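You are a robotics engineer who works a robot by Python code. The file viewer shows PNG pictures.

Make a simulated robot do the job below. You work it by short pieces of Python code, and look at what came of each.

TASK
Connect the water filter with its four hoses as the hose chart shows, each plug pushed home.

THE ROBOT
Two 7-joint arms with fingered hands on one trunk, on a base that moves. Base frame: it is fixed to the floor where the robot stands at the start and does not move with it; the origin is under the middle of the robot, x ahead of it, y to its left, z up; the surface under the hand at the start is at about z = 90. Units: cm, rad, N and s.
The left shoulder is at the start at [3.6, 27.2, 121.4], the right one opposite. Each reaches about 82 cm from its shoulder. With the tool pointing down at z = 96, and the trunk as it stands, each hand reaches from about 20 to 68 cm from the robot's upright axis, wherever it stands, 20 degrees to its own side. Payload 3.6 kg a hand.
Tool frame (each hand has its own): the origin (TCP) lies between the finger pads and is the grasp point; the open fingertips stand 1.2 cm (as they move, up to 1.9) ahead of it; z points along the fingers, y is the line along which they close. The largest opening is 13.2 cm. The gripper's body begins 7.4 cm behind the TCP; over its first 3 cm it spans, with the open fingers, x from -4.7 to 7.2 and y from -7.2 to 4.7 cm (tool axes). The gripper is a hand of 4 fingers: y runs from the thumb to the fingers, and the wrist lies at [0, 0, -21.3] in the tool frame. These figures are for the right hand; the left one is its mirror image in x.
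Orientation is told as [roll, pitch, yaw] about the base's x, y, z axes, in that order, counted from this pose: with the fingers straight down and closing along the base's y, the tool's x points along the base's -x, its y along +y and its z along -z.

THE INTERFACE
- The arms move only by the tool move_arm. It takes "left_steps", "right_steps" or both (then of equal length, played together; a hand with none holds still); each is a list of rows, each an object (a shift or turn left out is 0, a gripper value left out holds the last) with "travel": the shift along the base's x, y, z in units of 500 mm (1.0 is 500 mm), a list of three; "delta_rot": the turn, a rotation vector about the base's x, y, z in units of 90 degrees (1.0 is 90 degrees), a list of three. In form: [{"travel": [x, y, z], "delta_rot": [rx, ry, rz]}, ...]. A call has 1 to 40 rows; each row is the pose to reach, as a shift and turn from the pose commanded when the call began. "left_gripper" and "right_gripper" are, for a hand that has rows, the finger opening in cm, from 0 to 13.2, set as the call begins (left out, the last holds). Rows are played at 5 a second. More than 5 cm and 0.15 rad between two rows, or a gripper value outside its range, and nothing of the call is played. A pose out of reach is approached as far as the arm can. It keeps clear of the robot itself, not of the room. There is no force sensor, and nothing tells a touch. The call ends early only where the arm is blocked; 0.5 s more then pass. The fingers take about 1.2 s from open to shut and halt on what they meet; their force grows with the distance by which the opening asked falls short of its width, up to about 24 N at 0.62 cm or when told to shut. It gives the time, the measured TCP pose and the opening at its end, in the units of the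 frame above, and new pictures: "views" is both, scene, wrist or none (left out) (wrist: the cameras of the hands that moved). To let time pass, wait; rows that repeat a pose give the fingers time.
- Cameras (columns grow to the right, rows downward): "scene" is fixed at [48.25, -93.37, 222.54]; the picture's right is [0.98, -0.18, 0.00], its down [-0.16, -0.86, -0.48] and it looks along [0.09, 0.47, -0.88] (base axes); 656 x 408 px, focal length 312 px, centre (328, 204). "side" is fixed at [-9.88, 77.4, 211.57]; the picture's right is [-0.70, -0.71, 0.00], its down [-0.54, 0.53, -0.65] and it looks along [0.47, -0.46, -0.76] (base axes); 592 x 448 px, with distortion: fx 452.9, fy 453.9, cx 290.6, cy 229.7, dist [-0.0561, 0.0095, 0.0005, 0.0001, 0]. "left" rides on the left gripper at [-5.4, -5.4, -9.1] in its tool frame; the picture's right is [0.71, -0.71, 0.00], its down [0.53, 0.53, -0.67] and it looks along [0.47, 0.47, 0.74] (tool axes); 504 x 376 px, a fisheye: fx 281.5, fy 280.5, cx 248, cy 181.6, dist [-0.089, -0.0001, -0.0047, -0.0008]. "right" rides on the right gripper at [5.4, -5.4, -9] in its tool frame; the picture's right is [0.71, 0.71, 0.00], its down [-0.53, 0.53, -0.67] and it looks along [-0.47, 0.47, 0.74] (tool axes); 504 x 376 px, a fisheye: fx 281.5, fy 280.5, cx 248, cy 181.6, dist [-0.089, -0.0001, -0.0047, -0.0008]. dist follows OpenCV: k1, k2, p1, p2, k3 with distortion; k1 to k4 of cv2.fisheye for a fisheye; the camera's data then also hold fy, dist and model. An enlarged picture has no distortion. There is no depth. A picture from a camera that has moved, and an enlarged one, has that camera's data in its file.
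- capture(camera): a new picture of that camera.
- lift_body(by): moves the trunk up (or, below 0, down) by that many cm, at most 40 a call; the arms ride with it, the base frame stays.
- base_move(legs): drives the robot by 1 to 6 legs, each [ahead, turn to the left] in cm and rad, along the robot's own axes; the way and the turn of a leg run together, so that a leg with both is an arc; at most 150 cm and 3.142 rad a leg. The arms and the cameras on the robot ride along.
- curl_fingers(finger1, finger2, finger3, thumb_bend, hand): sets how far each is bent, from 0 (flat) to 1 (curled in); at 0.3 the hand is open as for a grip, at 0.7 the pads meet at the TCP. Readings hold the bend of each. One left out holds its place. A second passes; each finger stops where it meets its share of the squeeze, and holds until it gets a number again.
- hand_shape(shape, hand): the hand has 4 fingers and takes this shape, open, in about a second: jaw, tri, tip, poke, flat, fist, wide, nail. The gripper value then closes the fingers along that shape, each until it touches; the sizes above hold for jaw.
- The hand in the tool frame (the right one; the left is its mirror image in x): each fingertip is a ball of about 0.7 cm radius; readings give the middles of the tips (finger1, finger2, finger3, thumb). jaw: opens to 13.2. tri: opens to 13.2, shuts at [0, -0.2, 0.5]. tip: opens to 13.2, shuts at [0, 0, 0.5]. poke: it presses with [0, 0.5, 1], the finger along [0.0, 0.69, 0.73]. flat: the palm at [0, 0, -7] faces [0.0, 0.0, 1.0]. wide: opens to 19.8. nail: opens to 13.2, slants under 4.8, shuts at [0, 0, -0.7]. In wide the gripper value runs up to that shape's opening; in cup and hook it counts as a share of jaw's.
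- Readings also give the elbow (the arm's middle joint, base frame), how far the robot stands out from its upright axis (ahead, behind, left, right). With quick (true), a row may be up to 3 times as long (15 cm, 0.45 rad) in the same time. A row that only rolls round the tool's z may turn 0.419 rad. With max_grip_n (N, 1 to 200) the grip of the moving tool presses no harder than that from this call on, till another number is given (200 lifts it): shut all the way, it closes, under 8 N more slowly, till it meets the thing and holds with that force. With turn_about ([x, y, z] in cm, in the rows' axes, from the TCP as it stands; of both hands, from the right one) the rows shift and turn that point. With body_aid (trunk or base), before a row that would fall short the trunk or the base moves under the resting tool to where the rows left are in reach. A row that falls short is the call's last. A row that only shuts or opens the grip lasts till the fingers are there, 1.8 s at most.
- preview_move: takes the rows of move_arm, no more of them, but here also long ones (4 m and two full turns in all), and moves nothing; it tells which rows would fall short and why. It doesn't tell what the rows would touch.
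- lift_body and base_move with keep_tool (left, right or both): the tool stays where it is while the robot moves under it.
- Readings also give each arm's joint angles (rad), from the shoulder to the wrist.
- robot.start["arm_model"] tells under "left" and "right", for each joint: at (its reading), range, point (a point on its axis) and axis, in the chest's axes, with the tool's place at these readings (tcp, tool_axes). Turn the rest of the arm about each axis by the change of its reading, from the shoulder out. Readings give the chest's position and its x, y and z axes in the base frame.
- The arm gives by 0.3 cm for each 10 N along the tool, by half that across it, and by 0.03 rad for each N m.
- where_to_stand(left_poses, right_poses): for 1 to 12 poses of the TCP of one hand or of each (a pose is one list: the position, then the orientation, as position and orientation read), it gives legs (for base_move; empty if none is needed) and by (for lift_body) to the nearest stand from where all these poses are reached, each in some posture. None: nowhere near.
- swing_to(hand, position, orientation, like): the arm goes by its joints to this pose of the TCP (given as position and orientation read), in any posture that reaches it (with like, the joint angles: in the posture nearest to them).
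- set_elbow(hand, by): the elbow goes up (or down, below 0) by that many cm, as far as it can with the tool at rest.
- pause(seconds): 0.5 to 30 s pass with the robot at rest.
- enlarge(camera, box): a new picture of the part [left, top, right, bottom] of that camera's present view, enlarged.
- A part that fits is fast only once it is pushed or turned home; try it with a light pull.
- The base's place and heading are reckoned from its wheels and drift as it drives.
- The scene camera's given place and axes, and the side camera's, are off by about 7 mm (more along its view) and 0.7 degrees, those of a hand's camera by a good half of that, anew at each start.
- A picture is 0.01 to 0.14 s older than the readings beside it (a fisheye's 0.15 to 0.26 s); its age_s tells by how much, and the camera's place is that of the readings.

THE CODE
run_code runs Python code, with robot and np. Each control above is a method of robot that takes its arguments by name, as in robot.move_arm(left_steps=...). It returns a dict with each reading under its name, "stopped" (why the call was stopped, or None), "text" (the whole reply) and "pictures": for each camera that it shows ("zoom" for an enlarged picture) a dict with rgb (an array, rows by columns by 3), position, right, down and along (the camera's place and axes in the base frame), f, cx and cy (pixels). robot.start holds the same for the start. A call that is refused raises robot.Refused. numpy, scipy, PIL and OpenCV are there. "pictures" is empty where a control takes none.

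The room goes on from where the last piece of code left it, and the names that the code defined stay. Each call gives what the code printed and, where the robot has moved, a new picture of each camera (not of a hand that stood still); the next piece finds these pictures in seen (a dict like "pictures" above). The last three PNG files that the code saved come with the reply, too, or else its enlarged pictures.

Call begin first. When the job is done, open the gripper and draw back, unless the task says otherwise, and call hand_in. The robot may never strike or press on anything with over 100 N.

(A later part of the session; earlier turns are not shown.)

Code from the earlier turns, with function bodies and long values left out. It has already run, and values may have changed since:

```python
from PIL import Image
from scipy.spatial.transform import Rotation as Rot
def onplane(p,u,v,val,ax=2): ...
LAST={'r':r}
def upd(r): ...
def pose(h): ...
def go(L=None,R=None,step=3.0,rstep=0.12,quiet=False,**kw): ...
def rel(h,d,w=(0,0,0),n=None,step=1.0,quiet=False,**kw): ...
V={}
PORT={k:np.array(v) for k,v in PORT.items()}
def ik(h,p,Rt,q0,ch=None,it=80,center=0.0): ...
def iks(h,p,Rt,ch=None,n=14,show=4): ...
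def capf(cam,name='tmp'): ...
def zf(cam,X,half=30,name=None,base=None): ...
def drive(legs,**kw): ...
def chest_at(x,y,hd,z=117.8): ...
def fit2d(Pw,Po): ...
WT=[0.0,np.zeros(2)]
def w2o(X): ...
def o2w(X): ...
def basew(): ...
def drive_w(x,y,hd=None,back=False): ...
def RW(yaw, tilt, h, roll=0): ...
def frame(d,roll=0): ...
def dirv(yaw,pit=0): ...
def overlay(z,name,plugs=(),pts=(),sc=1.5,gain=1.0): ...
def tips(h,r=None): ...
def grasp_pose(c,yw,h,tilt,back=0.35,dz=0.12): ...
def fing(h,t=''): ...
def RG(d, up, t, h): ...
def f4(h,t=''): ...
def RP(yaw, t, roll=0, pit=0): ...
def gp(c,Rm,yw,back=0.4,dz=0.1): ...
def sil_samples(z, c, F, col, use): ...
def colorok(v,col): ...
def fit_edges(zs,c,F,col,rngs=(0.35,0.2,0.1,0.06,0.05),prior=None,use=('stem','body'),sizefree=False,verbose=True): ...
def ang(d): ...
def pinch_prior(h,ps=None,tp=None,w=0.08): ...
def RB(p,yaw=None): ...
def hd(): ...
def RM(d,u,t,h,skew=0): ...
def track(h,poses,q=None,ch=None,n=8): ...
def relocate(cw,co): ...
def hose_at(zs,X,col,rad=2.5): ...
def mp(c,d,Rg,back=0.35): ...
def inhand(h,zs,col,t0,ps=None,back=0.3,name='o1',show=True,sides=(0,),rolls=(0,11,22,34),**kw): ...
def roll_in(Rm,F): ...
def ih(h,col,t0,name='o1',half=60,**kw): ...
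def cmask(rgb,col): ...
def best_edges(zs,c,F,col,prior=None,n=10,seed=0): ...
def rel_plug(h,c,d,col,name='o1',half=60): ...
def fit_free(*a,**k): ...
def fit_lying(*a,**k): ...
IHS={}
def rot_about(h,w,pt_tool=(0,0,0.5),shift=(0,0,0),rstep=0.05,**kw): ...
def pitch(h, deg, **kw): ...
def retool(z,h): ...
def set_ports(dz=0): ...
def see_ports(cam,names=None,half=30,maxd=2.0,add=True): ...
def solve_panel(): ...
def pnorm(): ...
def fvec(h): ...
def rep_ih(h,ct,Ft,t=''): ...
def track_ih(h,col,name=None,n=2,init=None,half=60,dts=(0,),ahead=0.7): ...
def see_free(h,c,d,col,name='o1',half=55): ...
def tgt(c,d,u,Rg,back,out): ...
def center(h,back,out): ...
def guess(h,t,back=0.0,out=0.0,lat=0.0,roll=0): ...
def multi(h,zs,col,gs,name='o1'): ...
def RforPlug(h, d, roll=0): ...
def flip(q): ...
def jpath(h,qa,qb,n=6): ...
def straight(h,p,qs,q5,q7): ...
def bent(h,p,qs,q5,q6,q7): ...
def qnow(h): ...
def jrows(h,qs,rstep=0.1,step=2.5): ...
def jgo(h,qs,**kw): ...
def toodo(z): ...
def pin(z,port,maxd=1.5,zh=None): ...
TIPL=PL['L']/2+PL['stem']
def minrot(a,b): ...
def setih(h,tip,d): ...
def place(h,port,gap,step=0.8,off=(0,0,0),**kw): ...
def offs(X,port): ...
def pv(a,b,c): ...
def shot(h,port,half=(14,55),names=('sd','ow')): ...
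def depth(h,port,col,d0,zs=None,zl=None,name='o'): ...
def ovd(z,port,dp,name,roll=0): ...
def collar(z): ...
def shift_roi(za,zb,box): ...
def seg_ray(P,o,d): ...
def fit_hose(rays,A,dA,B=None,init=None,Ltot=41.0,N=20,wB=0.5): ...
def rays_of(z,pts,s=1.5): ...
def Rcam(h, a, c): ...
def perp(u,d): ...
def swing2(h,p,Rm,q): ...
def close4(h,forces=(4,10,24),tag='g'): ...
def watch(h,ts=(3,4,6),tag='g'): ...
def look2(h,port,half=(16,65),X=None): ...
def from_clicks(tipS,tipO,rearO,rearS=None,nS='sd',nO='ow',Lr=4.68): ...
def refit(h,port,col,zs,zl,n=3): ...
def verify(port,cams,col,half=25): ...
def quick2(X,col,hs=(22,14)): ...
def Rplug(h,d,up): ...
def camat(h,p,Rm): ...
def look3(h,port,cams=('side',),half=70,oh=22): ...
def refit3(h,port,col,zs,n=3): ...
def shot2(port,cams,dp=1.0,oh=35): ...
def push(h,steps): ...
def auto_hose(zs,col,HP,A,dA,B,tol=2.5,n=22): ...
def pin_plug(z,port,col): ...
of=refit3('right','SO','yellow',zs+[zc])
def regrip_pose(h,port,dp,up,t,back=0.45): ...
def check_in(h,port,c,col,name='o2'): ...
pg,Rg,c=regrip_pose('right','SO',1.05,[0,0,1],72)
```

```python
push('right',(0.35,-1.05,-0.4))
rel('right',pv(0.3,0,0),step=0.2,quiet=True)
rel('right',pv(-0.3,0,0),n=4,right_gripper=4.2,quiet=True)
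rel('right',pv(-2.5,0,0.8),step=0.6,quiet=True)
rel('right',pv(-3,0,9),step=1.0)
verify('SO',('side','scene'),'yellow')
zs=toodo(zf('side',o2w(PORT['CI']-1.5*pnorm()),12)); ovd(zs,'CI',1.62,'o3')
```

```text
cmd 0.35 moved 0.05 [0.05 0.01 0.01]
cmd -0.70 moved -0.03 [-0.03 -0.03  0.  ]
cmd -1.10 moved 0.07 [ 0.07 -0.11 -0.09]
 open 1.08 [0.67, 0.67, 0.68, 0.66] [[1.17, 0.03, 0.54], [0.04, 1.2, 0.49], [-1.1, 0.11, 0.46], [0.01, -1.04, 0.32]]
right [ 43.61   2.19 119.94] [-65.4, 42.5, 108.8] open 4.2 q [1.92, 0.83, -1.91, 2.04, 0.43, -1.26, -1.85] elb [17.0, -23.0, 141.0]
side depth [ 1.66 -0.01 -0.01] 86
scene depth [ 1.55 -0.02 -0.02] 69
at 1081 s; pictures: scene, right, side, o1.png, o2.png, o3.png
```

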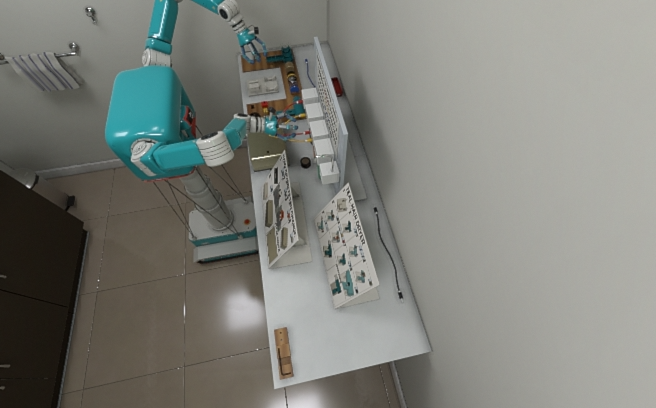

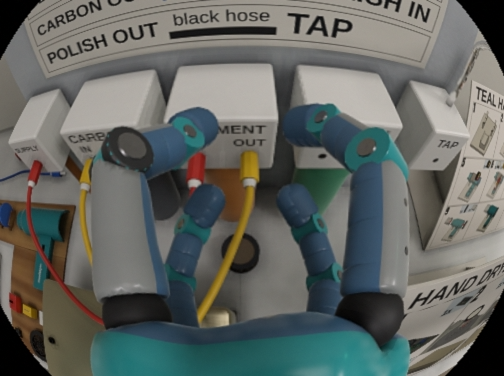

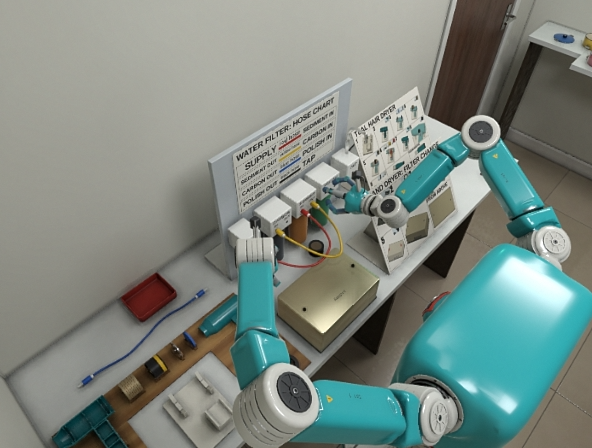

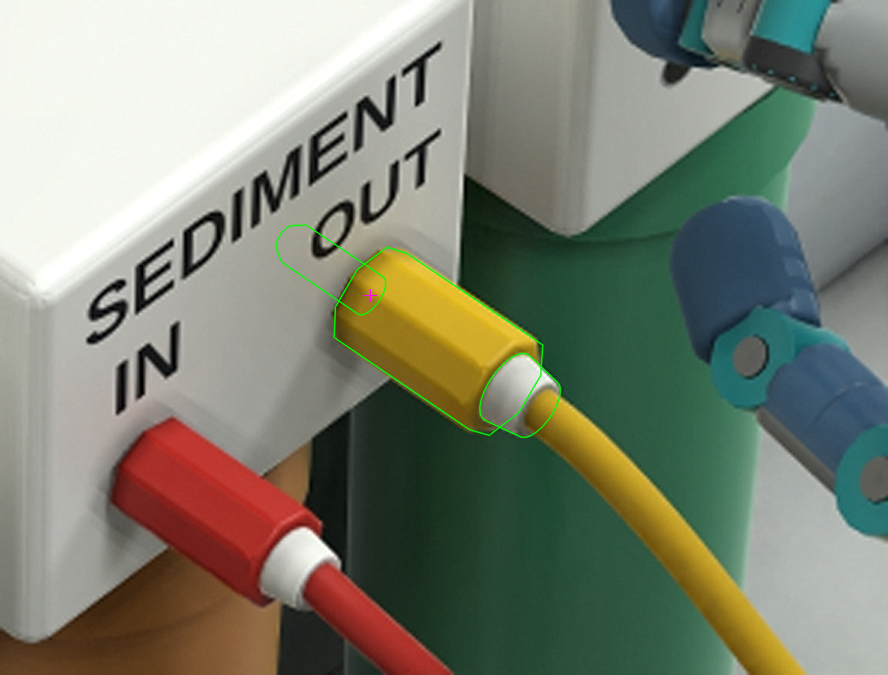

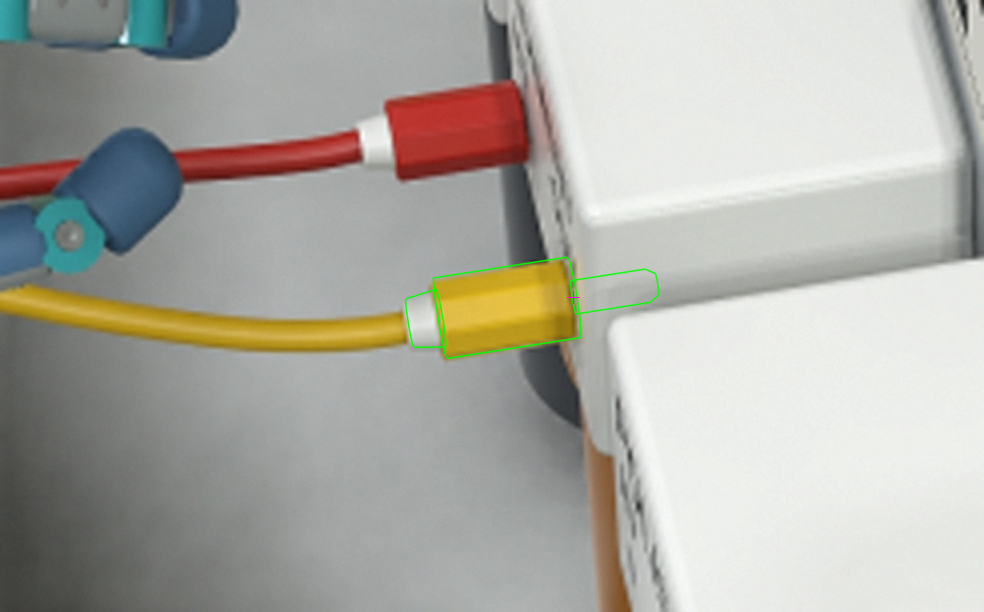

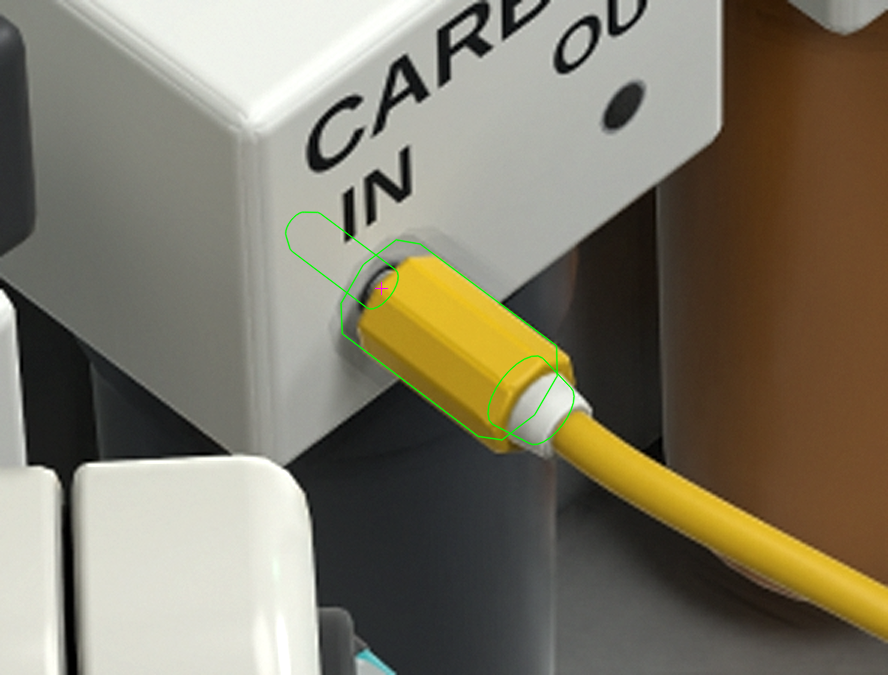

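```python
pg,Rg,c=regrip_pose('right','CI',1.28,[0,0,1],72,0.5)
r=go(R=(pg+[-2,0,9],Rg),L=((33,46,130),None),step=2.5,quiet=True)
r=go(R=(pg+[-0.8,0,3],Rg),step=1,quiet=True)
r=go(R=(pg,Rg),step=0.5)
check_in('right','CI',c,'yellow')
```

```text
right [ 48.47  18.23 110.1 ] [-65.6, 42.2, 108.8] open 4.2 q [1.74, 0.22, -1.89, 1.35, 0.45, -1.21, -1.84] elb [20.0, -6.0, 132.0]
right inl 85 tilt 74.5 side 0.5 | back 0.71 out 0.37 lat 0.05 | roll 8 tip [ 0.49 -0.38  4.08]
[ 1.49  0.   -0.51] [-0.32 -2.34]
at 1086 s; pictures: scene, right, left, side, o2.png
```

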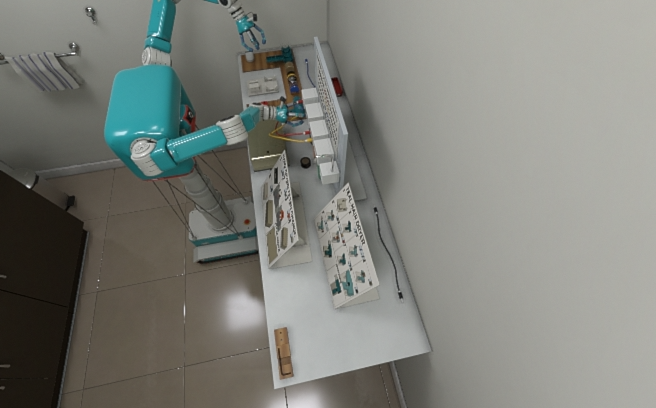

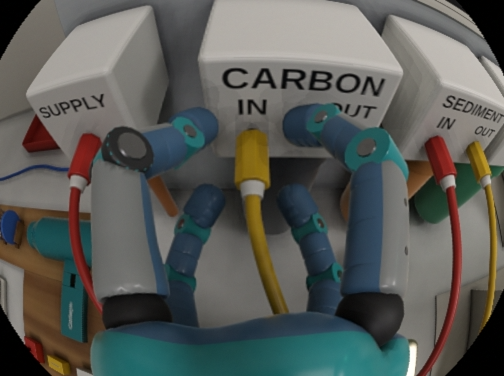

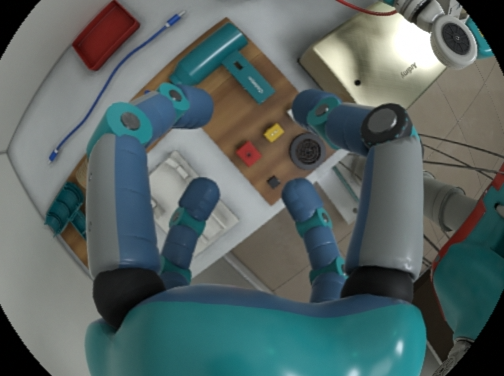

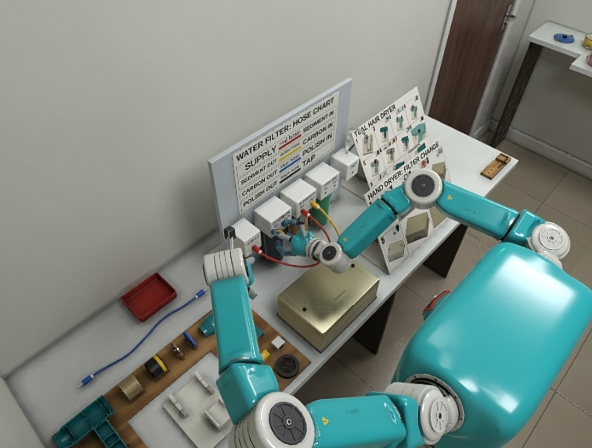

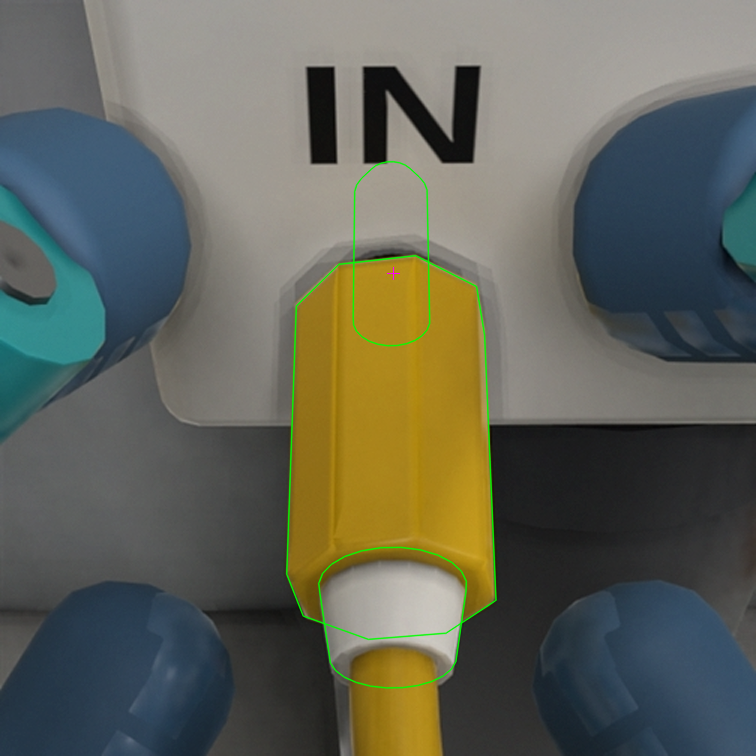

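```python
rel('right',pv(0.05,0,-0.08),quiet=True)
close4('right',(5,24))
push('right',(0.6,0.4,0.3,0.2))
shot2('CI',('side','scene'),1.62)
```

```text
5 N open 1.09 [0.65, 0.66, 0.67, 0.67] [[1.34, -0.03, 0.5], [0.03, 1.31, 0.56], [-1.18, 0.02, 0.48], [0.04, -1.36, 0.58]]
24 N open 1.12 [0.67, 0.67, 0.69, 0.66] [[1.3, -0.07, 0.56], [0.04, 1.11, 0.52], [-1.0, -0.05, 0.44], [0.05, -1.06, 0.47]]
cmd 0.60 moved -0.02 [-0.02  0.17  0.15]
cmd 1.00 moved 0.38 [0.37 0.23 0.12]
cmd 1.30 moved 0.54 [ 0.53  0.21 -0.02]
cmd 1.50 moved 0.58 [ 0.57  0.22 -0.02]
 open 1.18 [0.67, 0.67, 0.69, 0.66] [[1.3, 0.06, 0.44], [0.05, 1.23, 0.54], [-1.0, -0.05, 0.44], [-0.04, -1.15, 0.44]]
at 1094 s; pictures: scene, right, left, side, g.png, tmp.png
```

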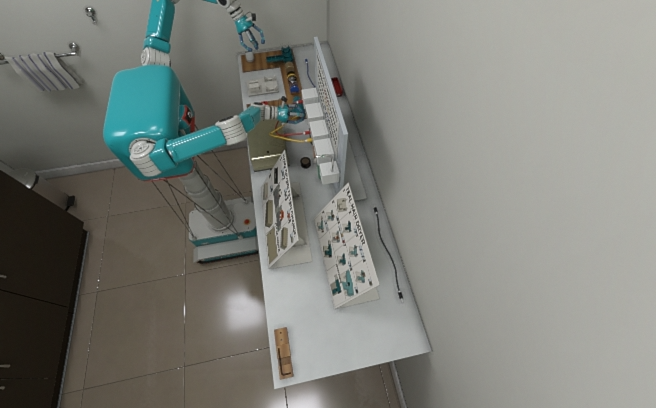

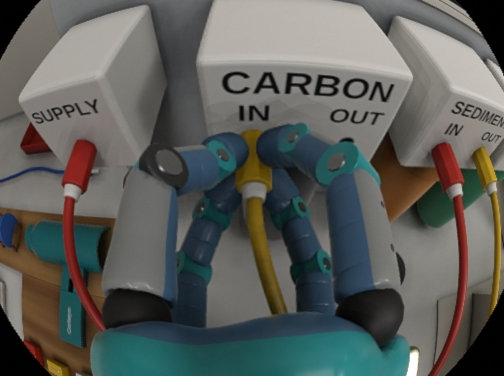

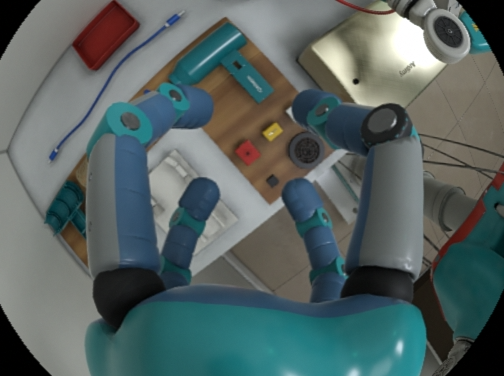

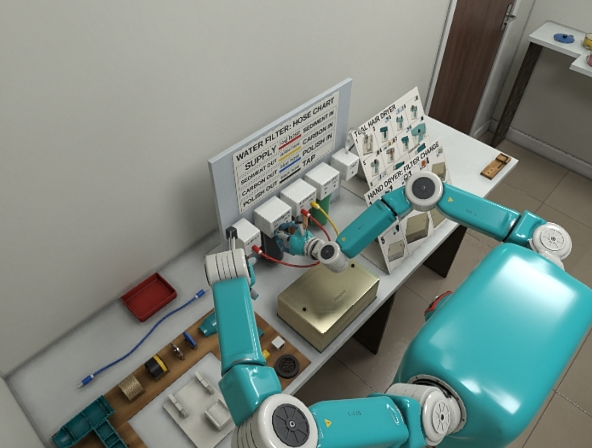

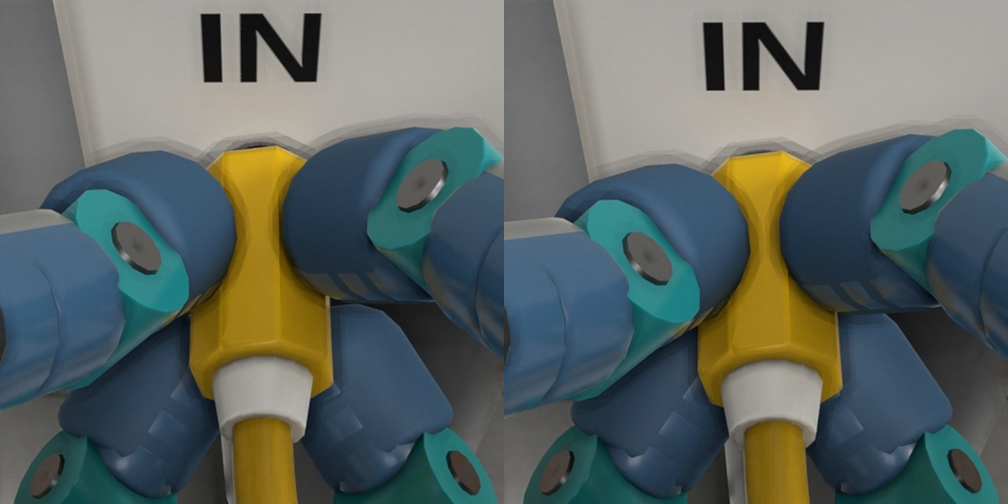

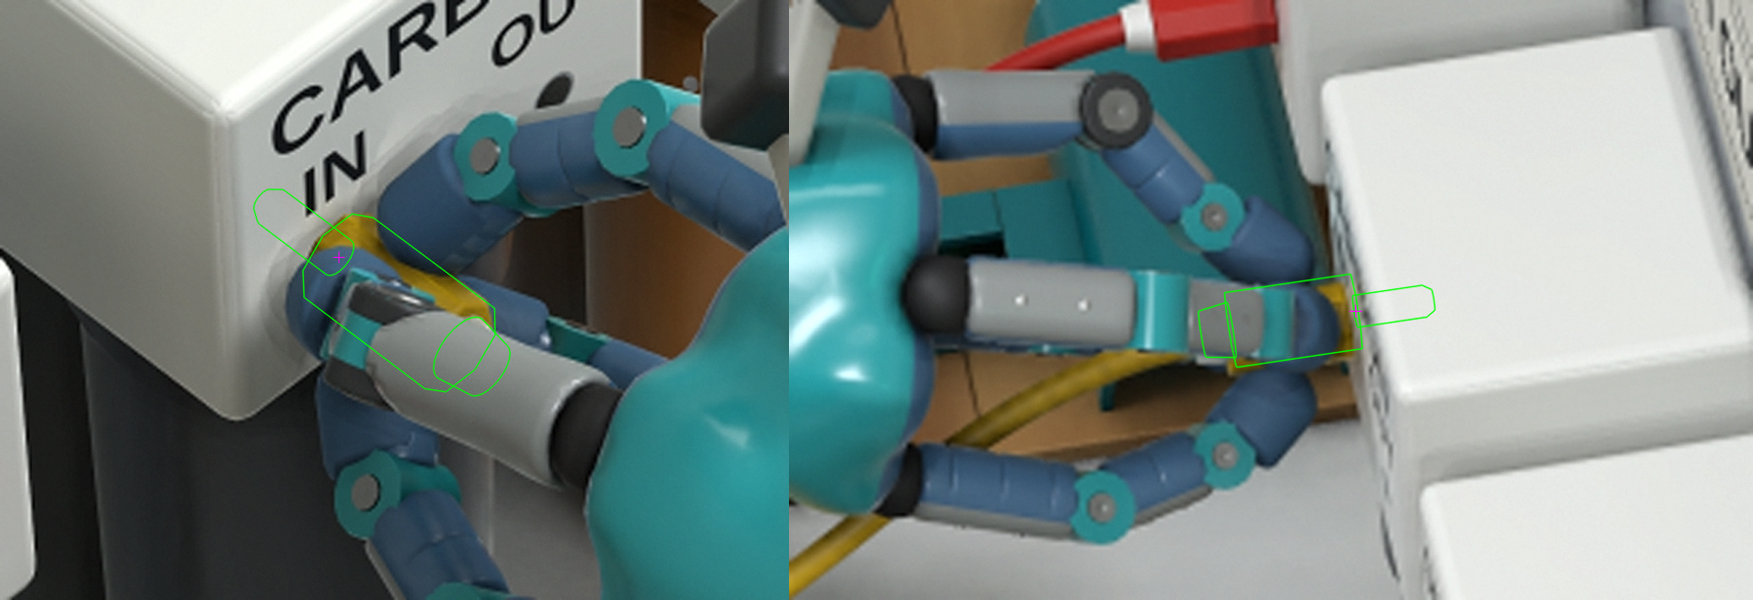

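```python
push('right',(-0.95,-0.35))
rel('right',pv(0.3,0,0),step=0.2,quiet=True)
rel('right',pv(-0.3,0,0),n=4,right_gripper=4.2,quiet=True)
rel('right',pv(-1,0,3),step=0.6,quiet=True)
rel('right',pv(-3,0,7),step=1.0,quiet=True)
r=go(R=((36,0,128),None),L=((28,50,134),None),step=2.5)
COL=dict(SU='red',SI='red',CI='yellow',SO='yellow',CO='blue',PI='blue',PO='black',TA='black')
def audit(ports,cam='side'):
    n=pnorm(); ims=[]
    for k in ports:
        X=PORT[k]; z=toodo(zf(cam,o2w(X-1.5*n),9 if cam=='side' else 6))
        c,F,inl=best_edges([z],X+(1.62-TIPL)*n,frame(n),COL[k],n=3,prior=lambda c,F:np.r_[np.cross(F[:,0],n)/0.003,(offs(c,k)[1:])/0.03]); print(k,'depth',offs(c+TIPL*F[:,0],k),inl)
        ovd(z,k,1.62,'tmp'); im=Image.open('tmp.png'); ims.append(im.resize((480,int(480*im.height/im.width))))
    W=min(4,len(ims)); o=Image.new('RGB',(480*W,ims[0].height*((len(ims)+3)//4)))
    for i,im in enumerate(ims): o.paste(im,(480*(i%4),im.height*(i//4)))
    o.save('tmp.png')
audit(['SU','CI','SI','SO'])
```

```text
cmd -0.95 moved -0.08 [-0.08 -0.05 -0.01]
cmd -1.30 moved -0.14 [-0.13 -0.2   0.11]
 open 1.18 [0.67, 0.67, 0.69, 0.66] [[1.3, 0.06, 0.44], [0.05, 1.23, 0.54], [-1.0, -0.05, 0.44], [-0.01, -1.14, 0.46]]
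left [ 28.15  49.93 134.18] [-22.4, -20.7, 9.6] open 5.03 q [2.51, 1.66, -2.08, 1.82, -0.92, 1.25, -0.96] elb [-6.0, 69.0, 145.0]
right [ 35.85   0.2  128.16] [-65.6, 42.3, 108.9] open 4.26 q [2.1, 1.03, -1.8, 2.33, 0.64, -1.38, -1.92] elb [12.0, -27.0, 147.0]
SU depth [ 1.63  0.   -0.  ] 84
CI depth [ 1.65  0.   -0.01] 85
SI depth [1.61 0.09 0.16] 56
SO depth [ 1.66 -0.01 -0.01] 85
at 1106 s; pictures: scene, right, left, side, tmp.png
```

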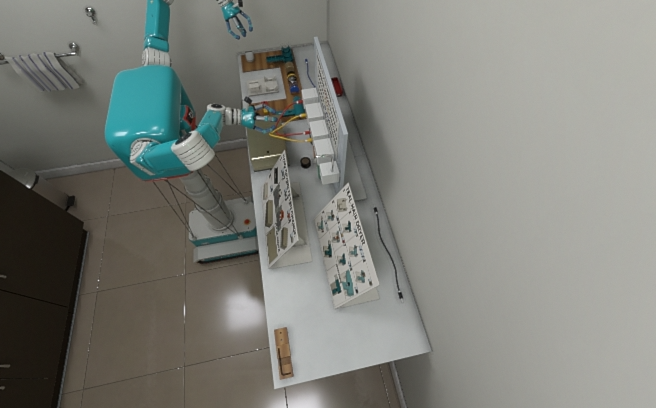

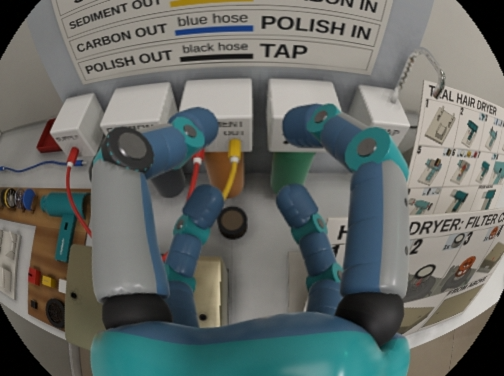

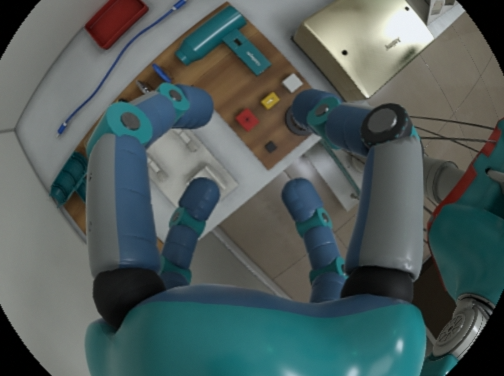

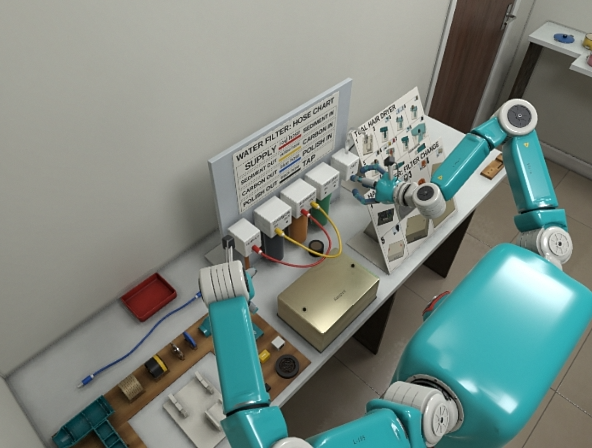

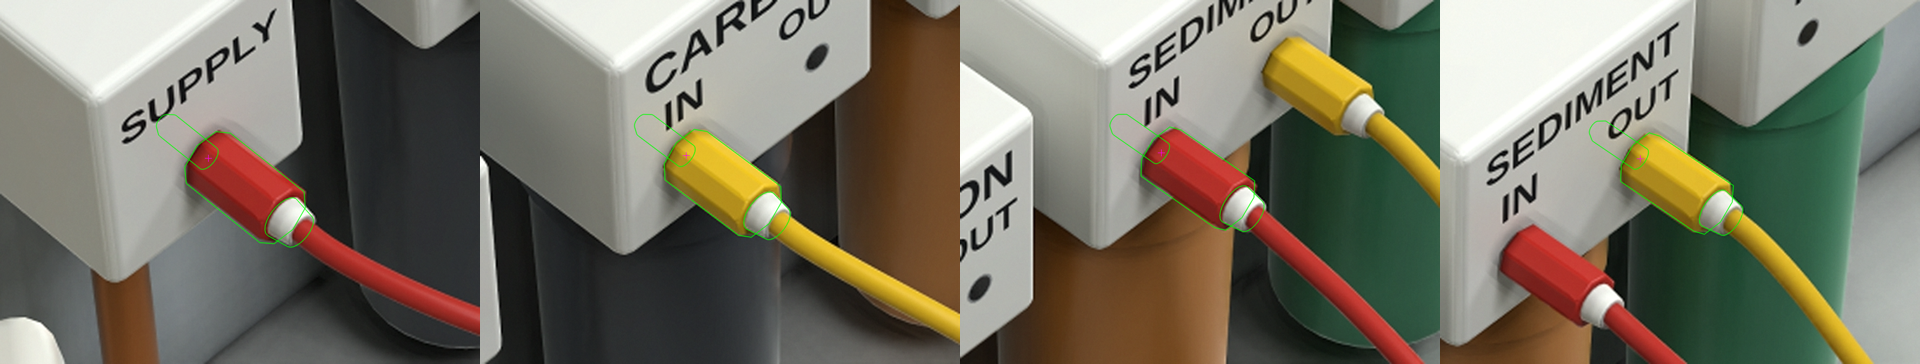

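```python
capf('side','s'); print('far table',[onplane(V['s'],u_,v_,90).round() for u_,v_ in ((533,40),(572,68),(591,72))])
z=zf('scene',[82,-68,91],22,'b1'); cb,ywb,_=fit_lying([z],[83.8,-69.4,90.8],-90,'black'); overlay(z,'o1',[(cb,frame(dirv(ywb)))],pts=[[90,y_,90] for y_ in (-62,-66,-70,-74)]+[[75,-69,90]])
for (bx,by,hh) in ((4,-76,60),(2,-82,70),(0,-86,85)):
    ch=chest_at(bx,by,hh,115); print(bx,by,hh)
    for p_,R_ in (((83.8,-69.4,91.5),Rot.from_euler('y',-8,degrees=True).as_matrix()@RG(dirv(-90),[0,0,1],0,'right')),((80,-69.5,91.3),RW(-92,0,'right'))):
        o=iks('right',p_,R_,ch=ch,show=2)
```

```text
far table [array([  75., -204.,   90.]), array([  45., -189.,   90.]), array([  36., -193.,   90.])]
plug [ 83.79 -69.48  90.8 ] yaw -89.9 roll -32.2 af 1.43 L 2.53 rms 0.066
4 -76 60
   right [ 1.21  1.54 -1.51  1.18 -1.38  1.19  1.73] margin 0.80 elbow [ 61. -89. 120.] wrist [ 81. -69. 113.]
   right [ 0.98  1.51 -1.15  1.18  1.63 -1.29 -1.4 ] margin 0.70 elbow [ 61. -90. 118.] wrist [ 81. -69. 113.]
   right [ 1.24  1.56 -1.54  1.24 -1.26  1.25  0.97] margin 0.73 elbow [ 61. -90. 121.] wrist [ 80. -70. 113.]
   right [ 0.91  1.53 -1.05  1.23  1.71 -1.39 -2.14] margin 0.60 elbow [ 61. -91. 117.] wrist [ 80. -69. 113.]
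2 -82 70
   right [ 1.08  1.64 -1.45  1.11  1.83 -1.17 -1.45] margin 0.81 elbow [ 61. -89. 120.] wrist [ 81. -69. 113.]
   right [ 0.78  1.61 -1.    1.1   1.68 -1.28 -1.43] margin 0.71 elbow [ 61. -90. 118.] wrist [ 81. -69. 113.]
   right [ 1.12  1.67 -1.52  1.17 -1.18  1.23  0.93] margin 0.75 elbow [ 61. -89. 121.] wrist [ 80. -70. 113.]
   right [ 0.67  1.61 -0.85  1.15  1.75 -1.38 -2.17] margin 0.60 elbow [ 61. -91. 117.] wrist [ 80. -69. 113.]
0 -86 85
   right [-0.33  1.71 -0.05  1.02  1.81 -1.23 -1.52] margin 0.76 elbow [ 59. -88. 119.] wrist [ 81. -69. 113.]
   right [-0.08  1.84 -0.56  1.04 -1.06  1.09  1.57] margin 0.70 elbow [ 59. -86. 122.] wrist [ 81. -69. 113.]
   right [-0.46  1.8  -0.07  1.07 -1.08  1.22  0.84] margin 0.67 elbow [ 59. -88. 121.] wrist [ 80. -70. 113.]
   right [ 0.8   1.91 -1.54  1.13 -0.88  1.11  0.76] margin 0.63 elbow [ 59. -85. 124.] wrist [ 80. -70. 113.]
at 1106 s; pictures: b1.png, o1.png
```

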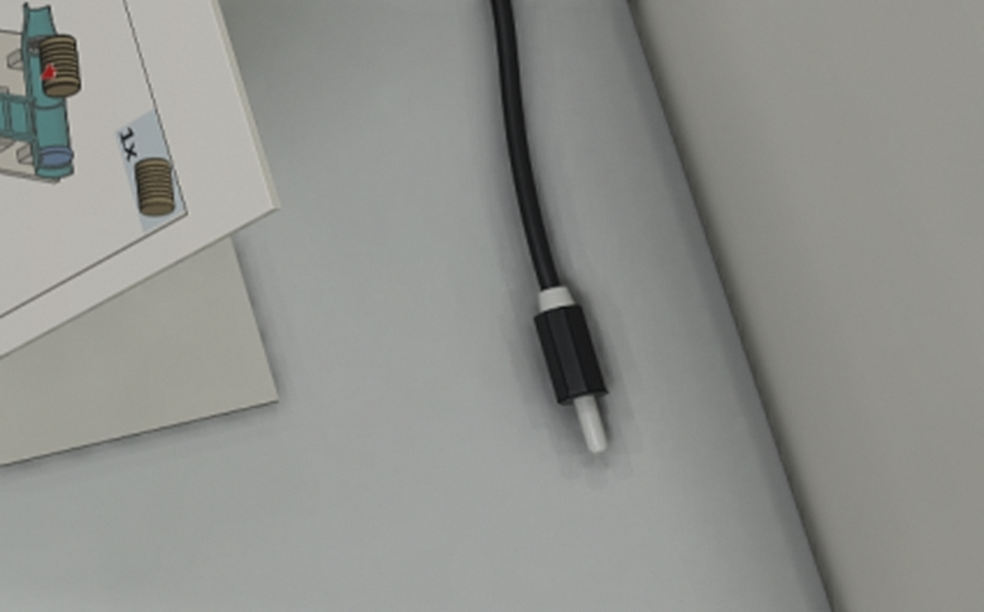

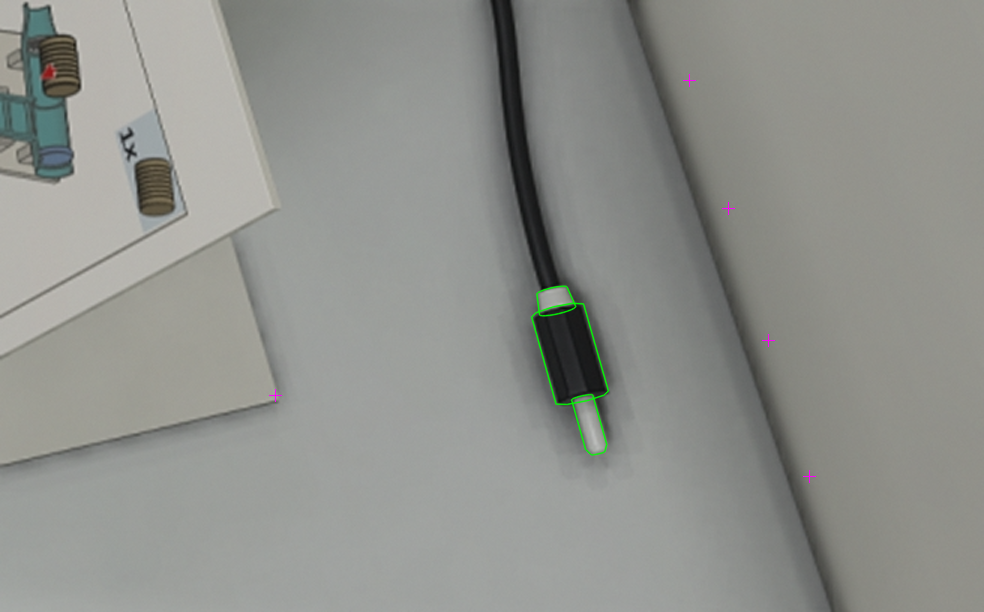

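```python
print('TA'); o=iks('right',w2o([56.9,-18.25,110.4]),RW(1.5,30,'right'))
r=go(L=(RB((40,28,132)),None),step=3,quiet=True)
drive([[-19,0]]); print(basew())
pr=RB((36,-36,128)); Rr=RW(hd()-120,0,'right'); o=iks('right',pr,Rr)
q,err,mar,P=ik('right',pr,Rr,[1.7,1.4,-1.5,1.7,-1.3,1.5,1.0],center=0.2); print(q,err,mar)
r=swing2('right',pr,Rr,q); print(LAST['r']['stands out'])
```

```text
TA
   right [ 1.54  1.09 -1.58  1.39 -1.68  0.94 -0.86] margin 0.97 elbow [ 14. -32. 134.] wrist [ 39. -18. 129.]
   right [ 1.28  1.04 -1.13  1.39 -1.89  1.16 -0.92] margin 0.82 elbow [ 14. -33. 128.] wrist [ 39. -18. 129.]
   right [ 1.43  1.08 -1.4   1.39  1.38 -1.03  2.27] margin 0.72 elbow [ 14. -32. 132.] wrist [ 39. -18. 129.]
   right [ 1.53 -0.25  1.56  1.4   2.19  1.42 -2.4 ] margin 0.13 elbow [ 18.   0. 124.] wrist [ 39. -18. 129.]
base [-33.36, 14.91, 0.019] None out [52.5, 25.9, 61.4, 48.9]
[-26.32  14.76   1.05]
   right [ 2.12  1.58 -1.66  1.95 -1.03  1.7   1.28] margin 0.28 elbow [-19. -39. 144.] wrist [  3. -20. 149.]
   right [ 2.47 -0.15  2.11  1.94  0.96  1.56 -0.65] margin 0.23 elbow [-10.   5. 148.] wrist [  3. -20. 149.]
   right [-0.48  2.37  0.8   1.79 -0.84  1.54  1.09] margin 0.18 elbow [-22. -35. 148.] wrist [  3. -20. 149.]
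[ 2.1   1.58 -1.64  1.95 -1.04  1.71  1.29] 9.248308089151978e-14 0.2783551696961237
right [  3.28 -20.46 128.02] [-0.1, 0.1, 61.3] open 4.26 q [2.05, 1.58, -1.58, 1.94, -1.04, 1.73, 1.3] elb [-18.0, -38.0, 143.0]
[44.4, 25.9, 61.4, 61.1]
at 1114 s; pictures: scene, right, left, side
```

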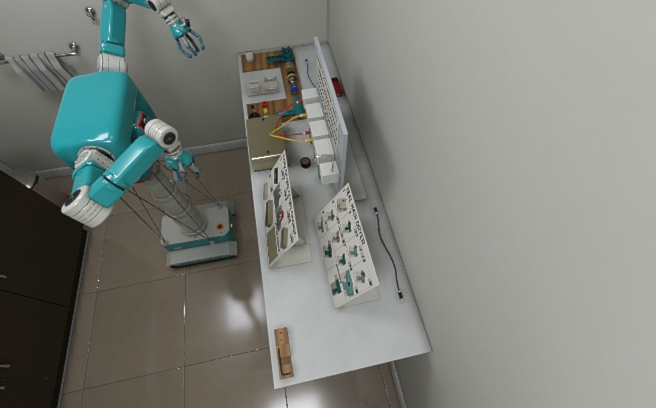

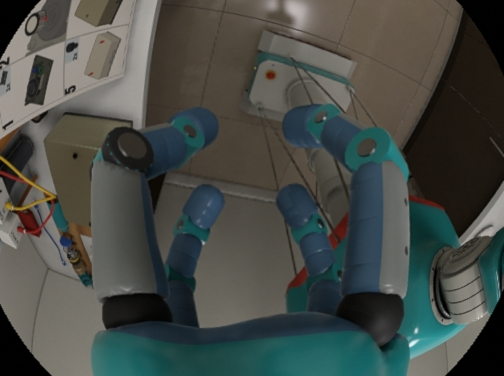

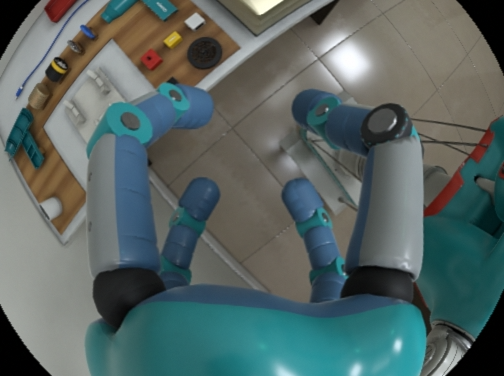

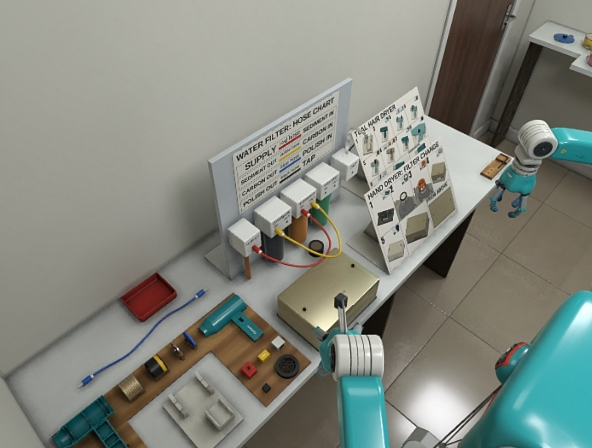

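```python
drive_w(-18,-107,60,back=True); print(basew())
```

```text
base [-17.83, -105.48, 1.117] None out [44.3, 26.1, 61.5, 61.1]
[ -10.87 -105.64   63.96]
at 1126 s; pictures: scene, right, left, side
```

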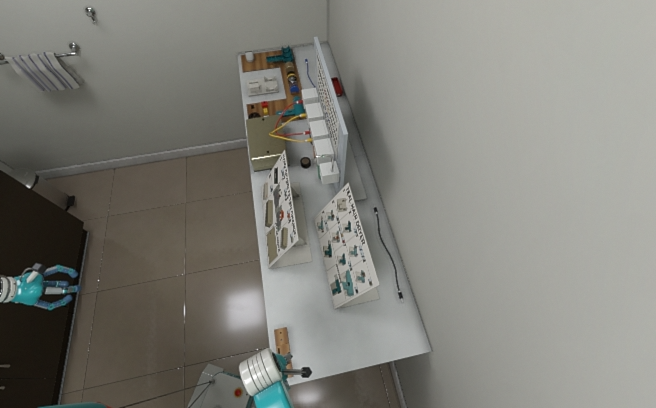

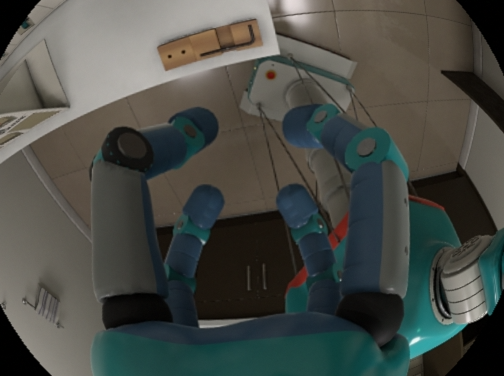

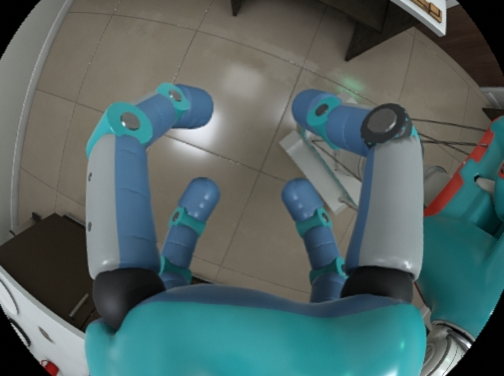

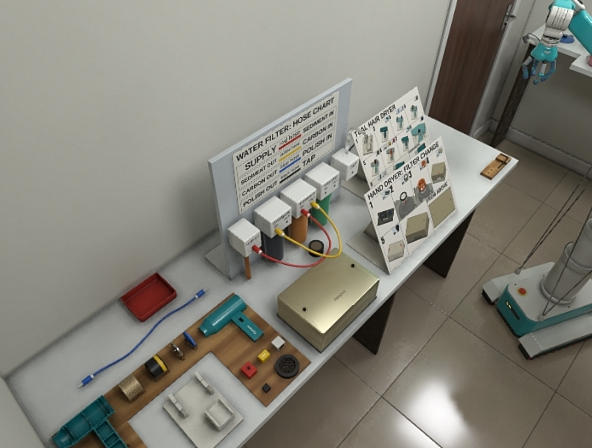

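```python
capf('right','r'); capf('scene','sc'); capf('side','s')
A=onplane(V['r'],279,54,90); B=onplane(V['r'],68,107,90); print('corner',o2w(A),'edge pt',o2w(B),'side says',onplane(V['s'],518,160,90))
print('key',o2w(onplane(V['r'],206,52,92.3)),o2w(onplane(V['r'],250,23,92.3)))
z=zf('scene',[33,-84,92],24,'k1')
```

```text
corner [ 30.96 -92.69  90.  ] edge pt [ 32.57 -47.07  90.  ] side says [ 28.96 -93.75  90.  ]
key [ 34.41 -80.95  92.3 ] [ 37.95 -88.94  92.3 ]
at 1126 s; pictures: k1.png
```

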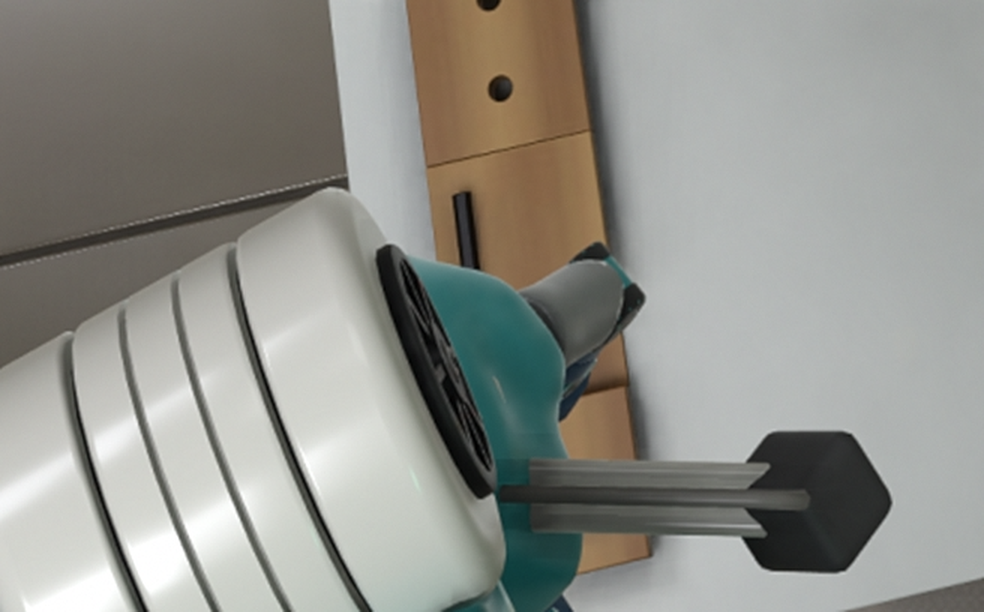

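```python
th,t_=fit2d([[28.9,-93.7],[28.9,-48.05]],[A,B]); WT[0]=th; WT[1]=t_; print(basew())
b=basew(); v=np.array([4,-77])-b[:2]; ang_=np.degrees(np.arctan2(v[1],v[0])); print(ang_,np.linalg.norm(v))
drive([[0,np.radians(ang_-b[2])],[np.linalg.norm(v)*0.97,0]]); print(basew())
```

```text
yaw -1.982291106892574 shift at centre [-4.11  1.19] res [0. 0.]
[ -12.45 -108.12   65.98]
62.1335488853206 35.201897225661725
base [-0.75, -75.66, 1.053] None out [44.5, 26.0, 61.5, 61.1]
[  3.58 -77.73  62.31]
at 1129 s; pictures: scene, right, left, side
```

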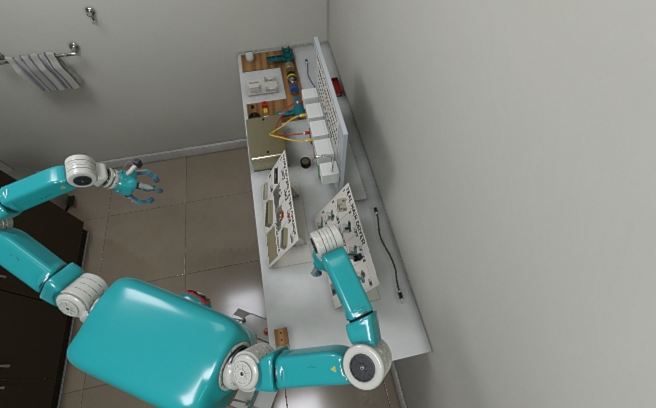

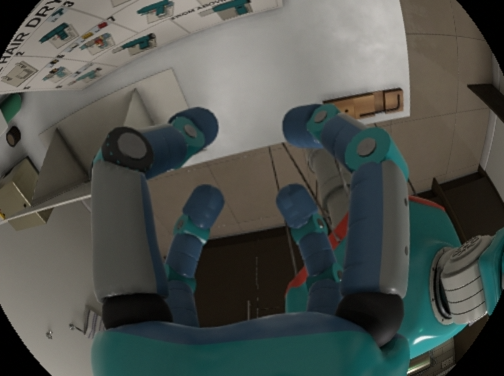

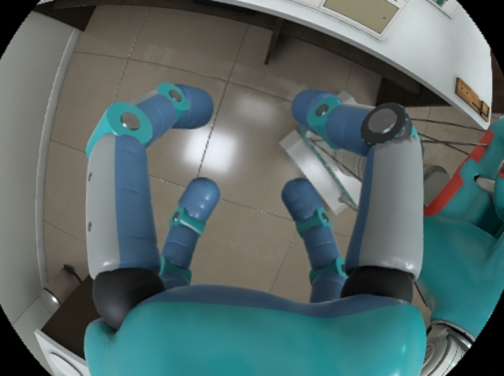

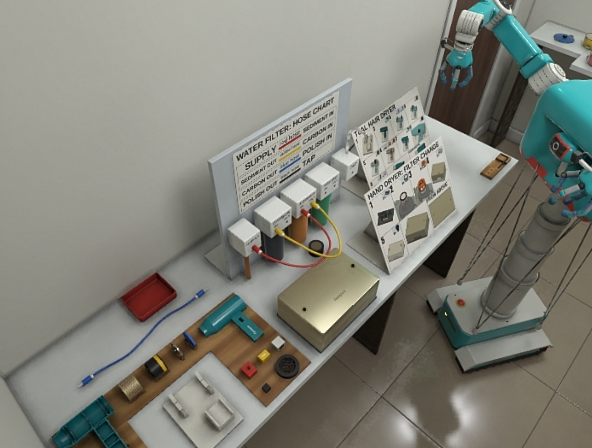

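```python
def wy(a): return a+np.degrees(WT[0])
Rv=RG(dirv(wy(-90)),[0,0,1],0,'right')
r=go(R=(w2o([62,-82,124]),Rv),step=3,quiet=True)
r=upd(robot.lift_body(by=-8)); print(r['chest position'])
r=go(R=(w2o([77,-80,103]),Rv),step=2.5)
capf('right','r'); overlay(V['r'],'vr',pts=[w2o(cb)],sc=1.5)
```

```text
[-0.29, -75.43, 118.57]
right [ 72.41 -80.45 102.75] [0.3, -0.1, 43.1] open 4.26 q [0.77, 1.96, -1.03, 1.53, -1.18, 1.34, 1.67] elb [52.0, -100.0, 130.0]
at 1136 s; pictures: scene, right, left, side, vr.png
```

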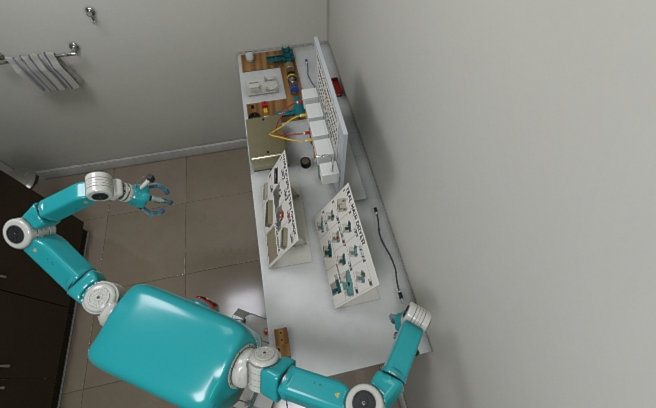

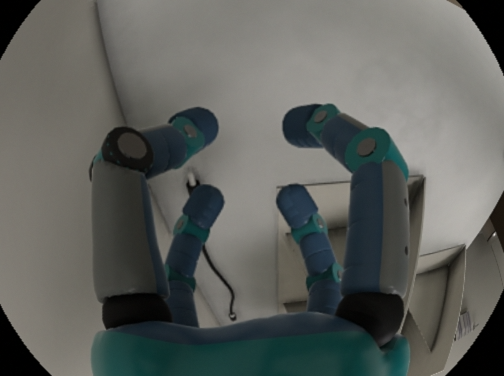

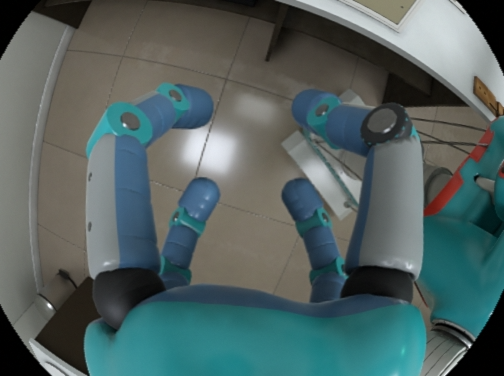

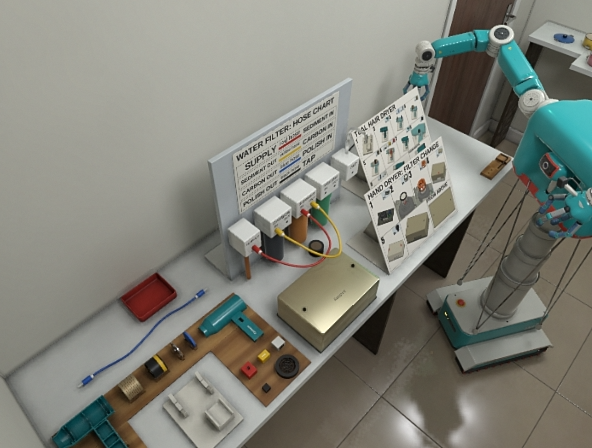

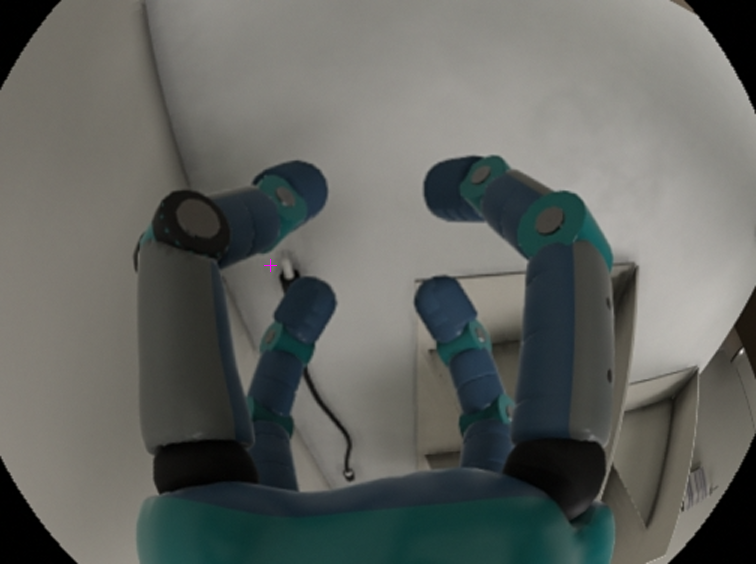

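```python
X=onplane(V['r'],292/1.5,280/1.5,90.8); print(X,w2o(cb)); relocate(cb,X)
Rl8=Rot.from_euler('y',-8,degrees=True).as_matrix()@Rv
r=go(R=(w2o([80,-75,100]),Rl8),step=1.5)
z=retool(zf('right',w2o(cb),35),'right'); c,yw,rl=fit_lying([z],w2o(cb),wy(-90),'black'); overlay(z,'o1',[(c,frame(dirv(yw),rl))],sc=1,gain=1.5)
relocate(cb,c); print(basew())
capf('right','r'); overlay(V['r'],'vr',pts=[w2o([89,y_,90]) for y_ in (-85,-80,-75,-60,-50)]+[w2o([75,-69,90]),w2o([69.5,-68.7,116.7])],sc=1.5,gain=1.4)
```

```text
[ 78.41 -68.75  90.8 ] [ 79.69 -70.19  90.8 ]
right [ 74.4  -74.22 100.07] [-5.4, -6.1, 43.1] open 4.26 q [0.81, 1.78, -0.98, 1.53, -1.45, 1.31, 1.88] elb [54.0, -97.0, 126.0]
plug [ 78.38 -67.71  90.8 ] yaw -91.5 roll 36.6 af 1.36 L 2.55 rms 0.085
[  4.98 -80.15  62.31]
at 1138 s; pictures: scene, right, side, o1.png, vr.png
```

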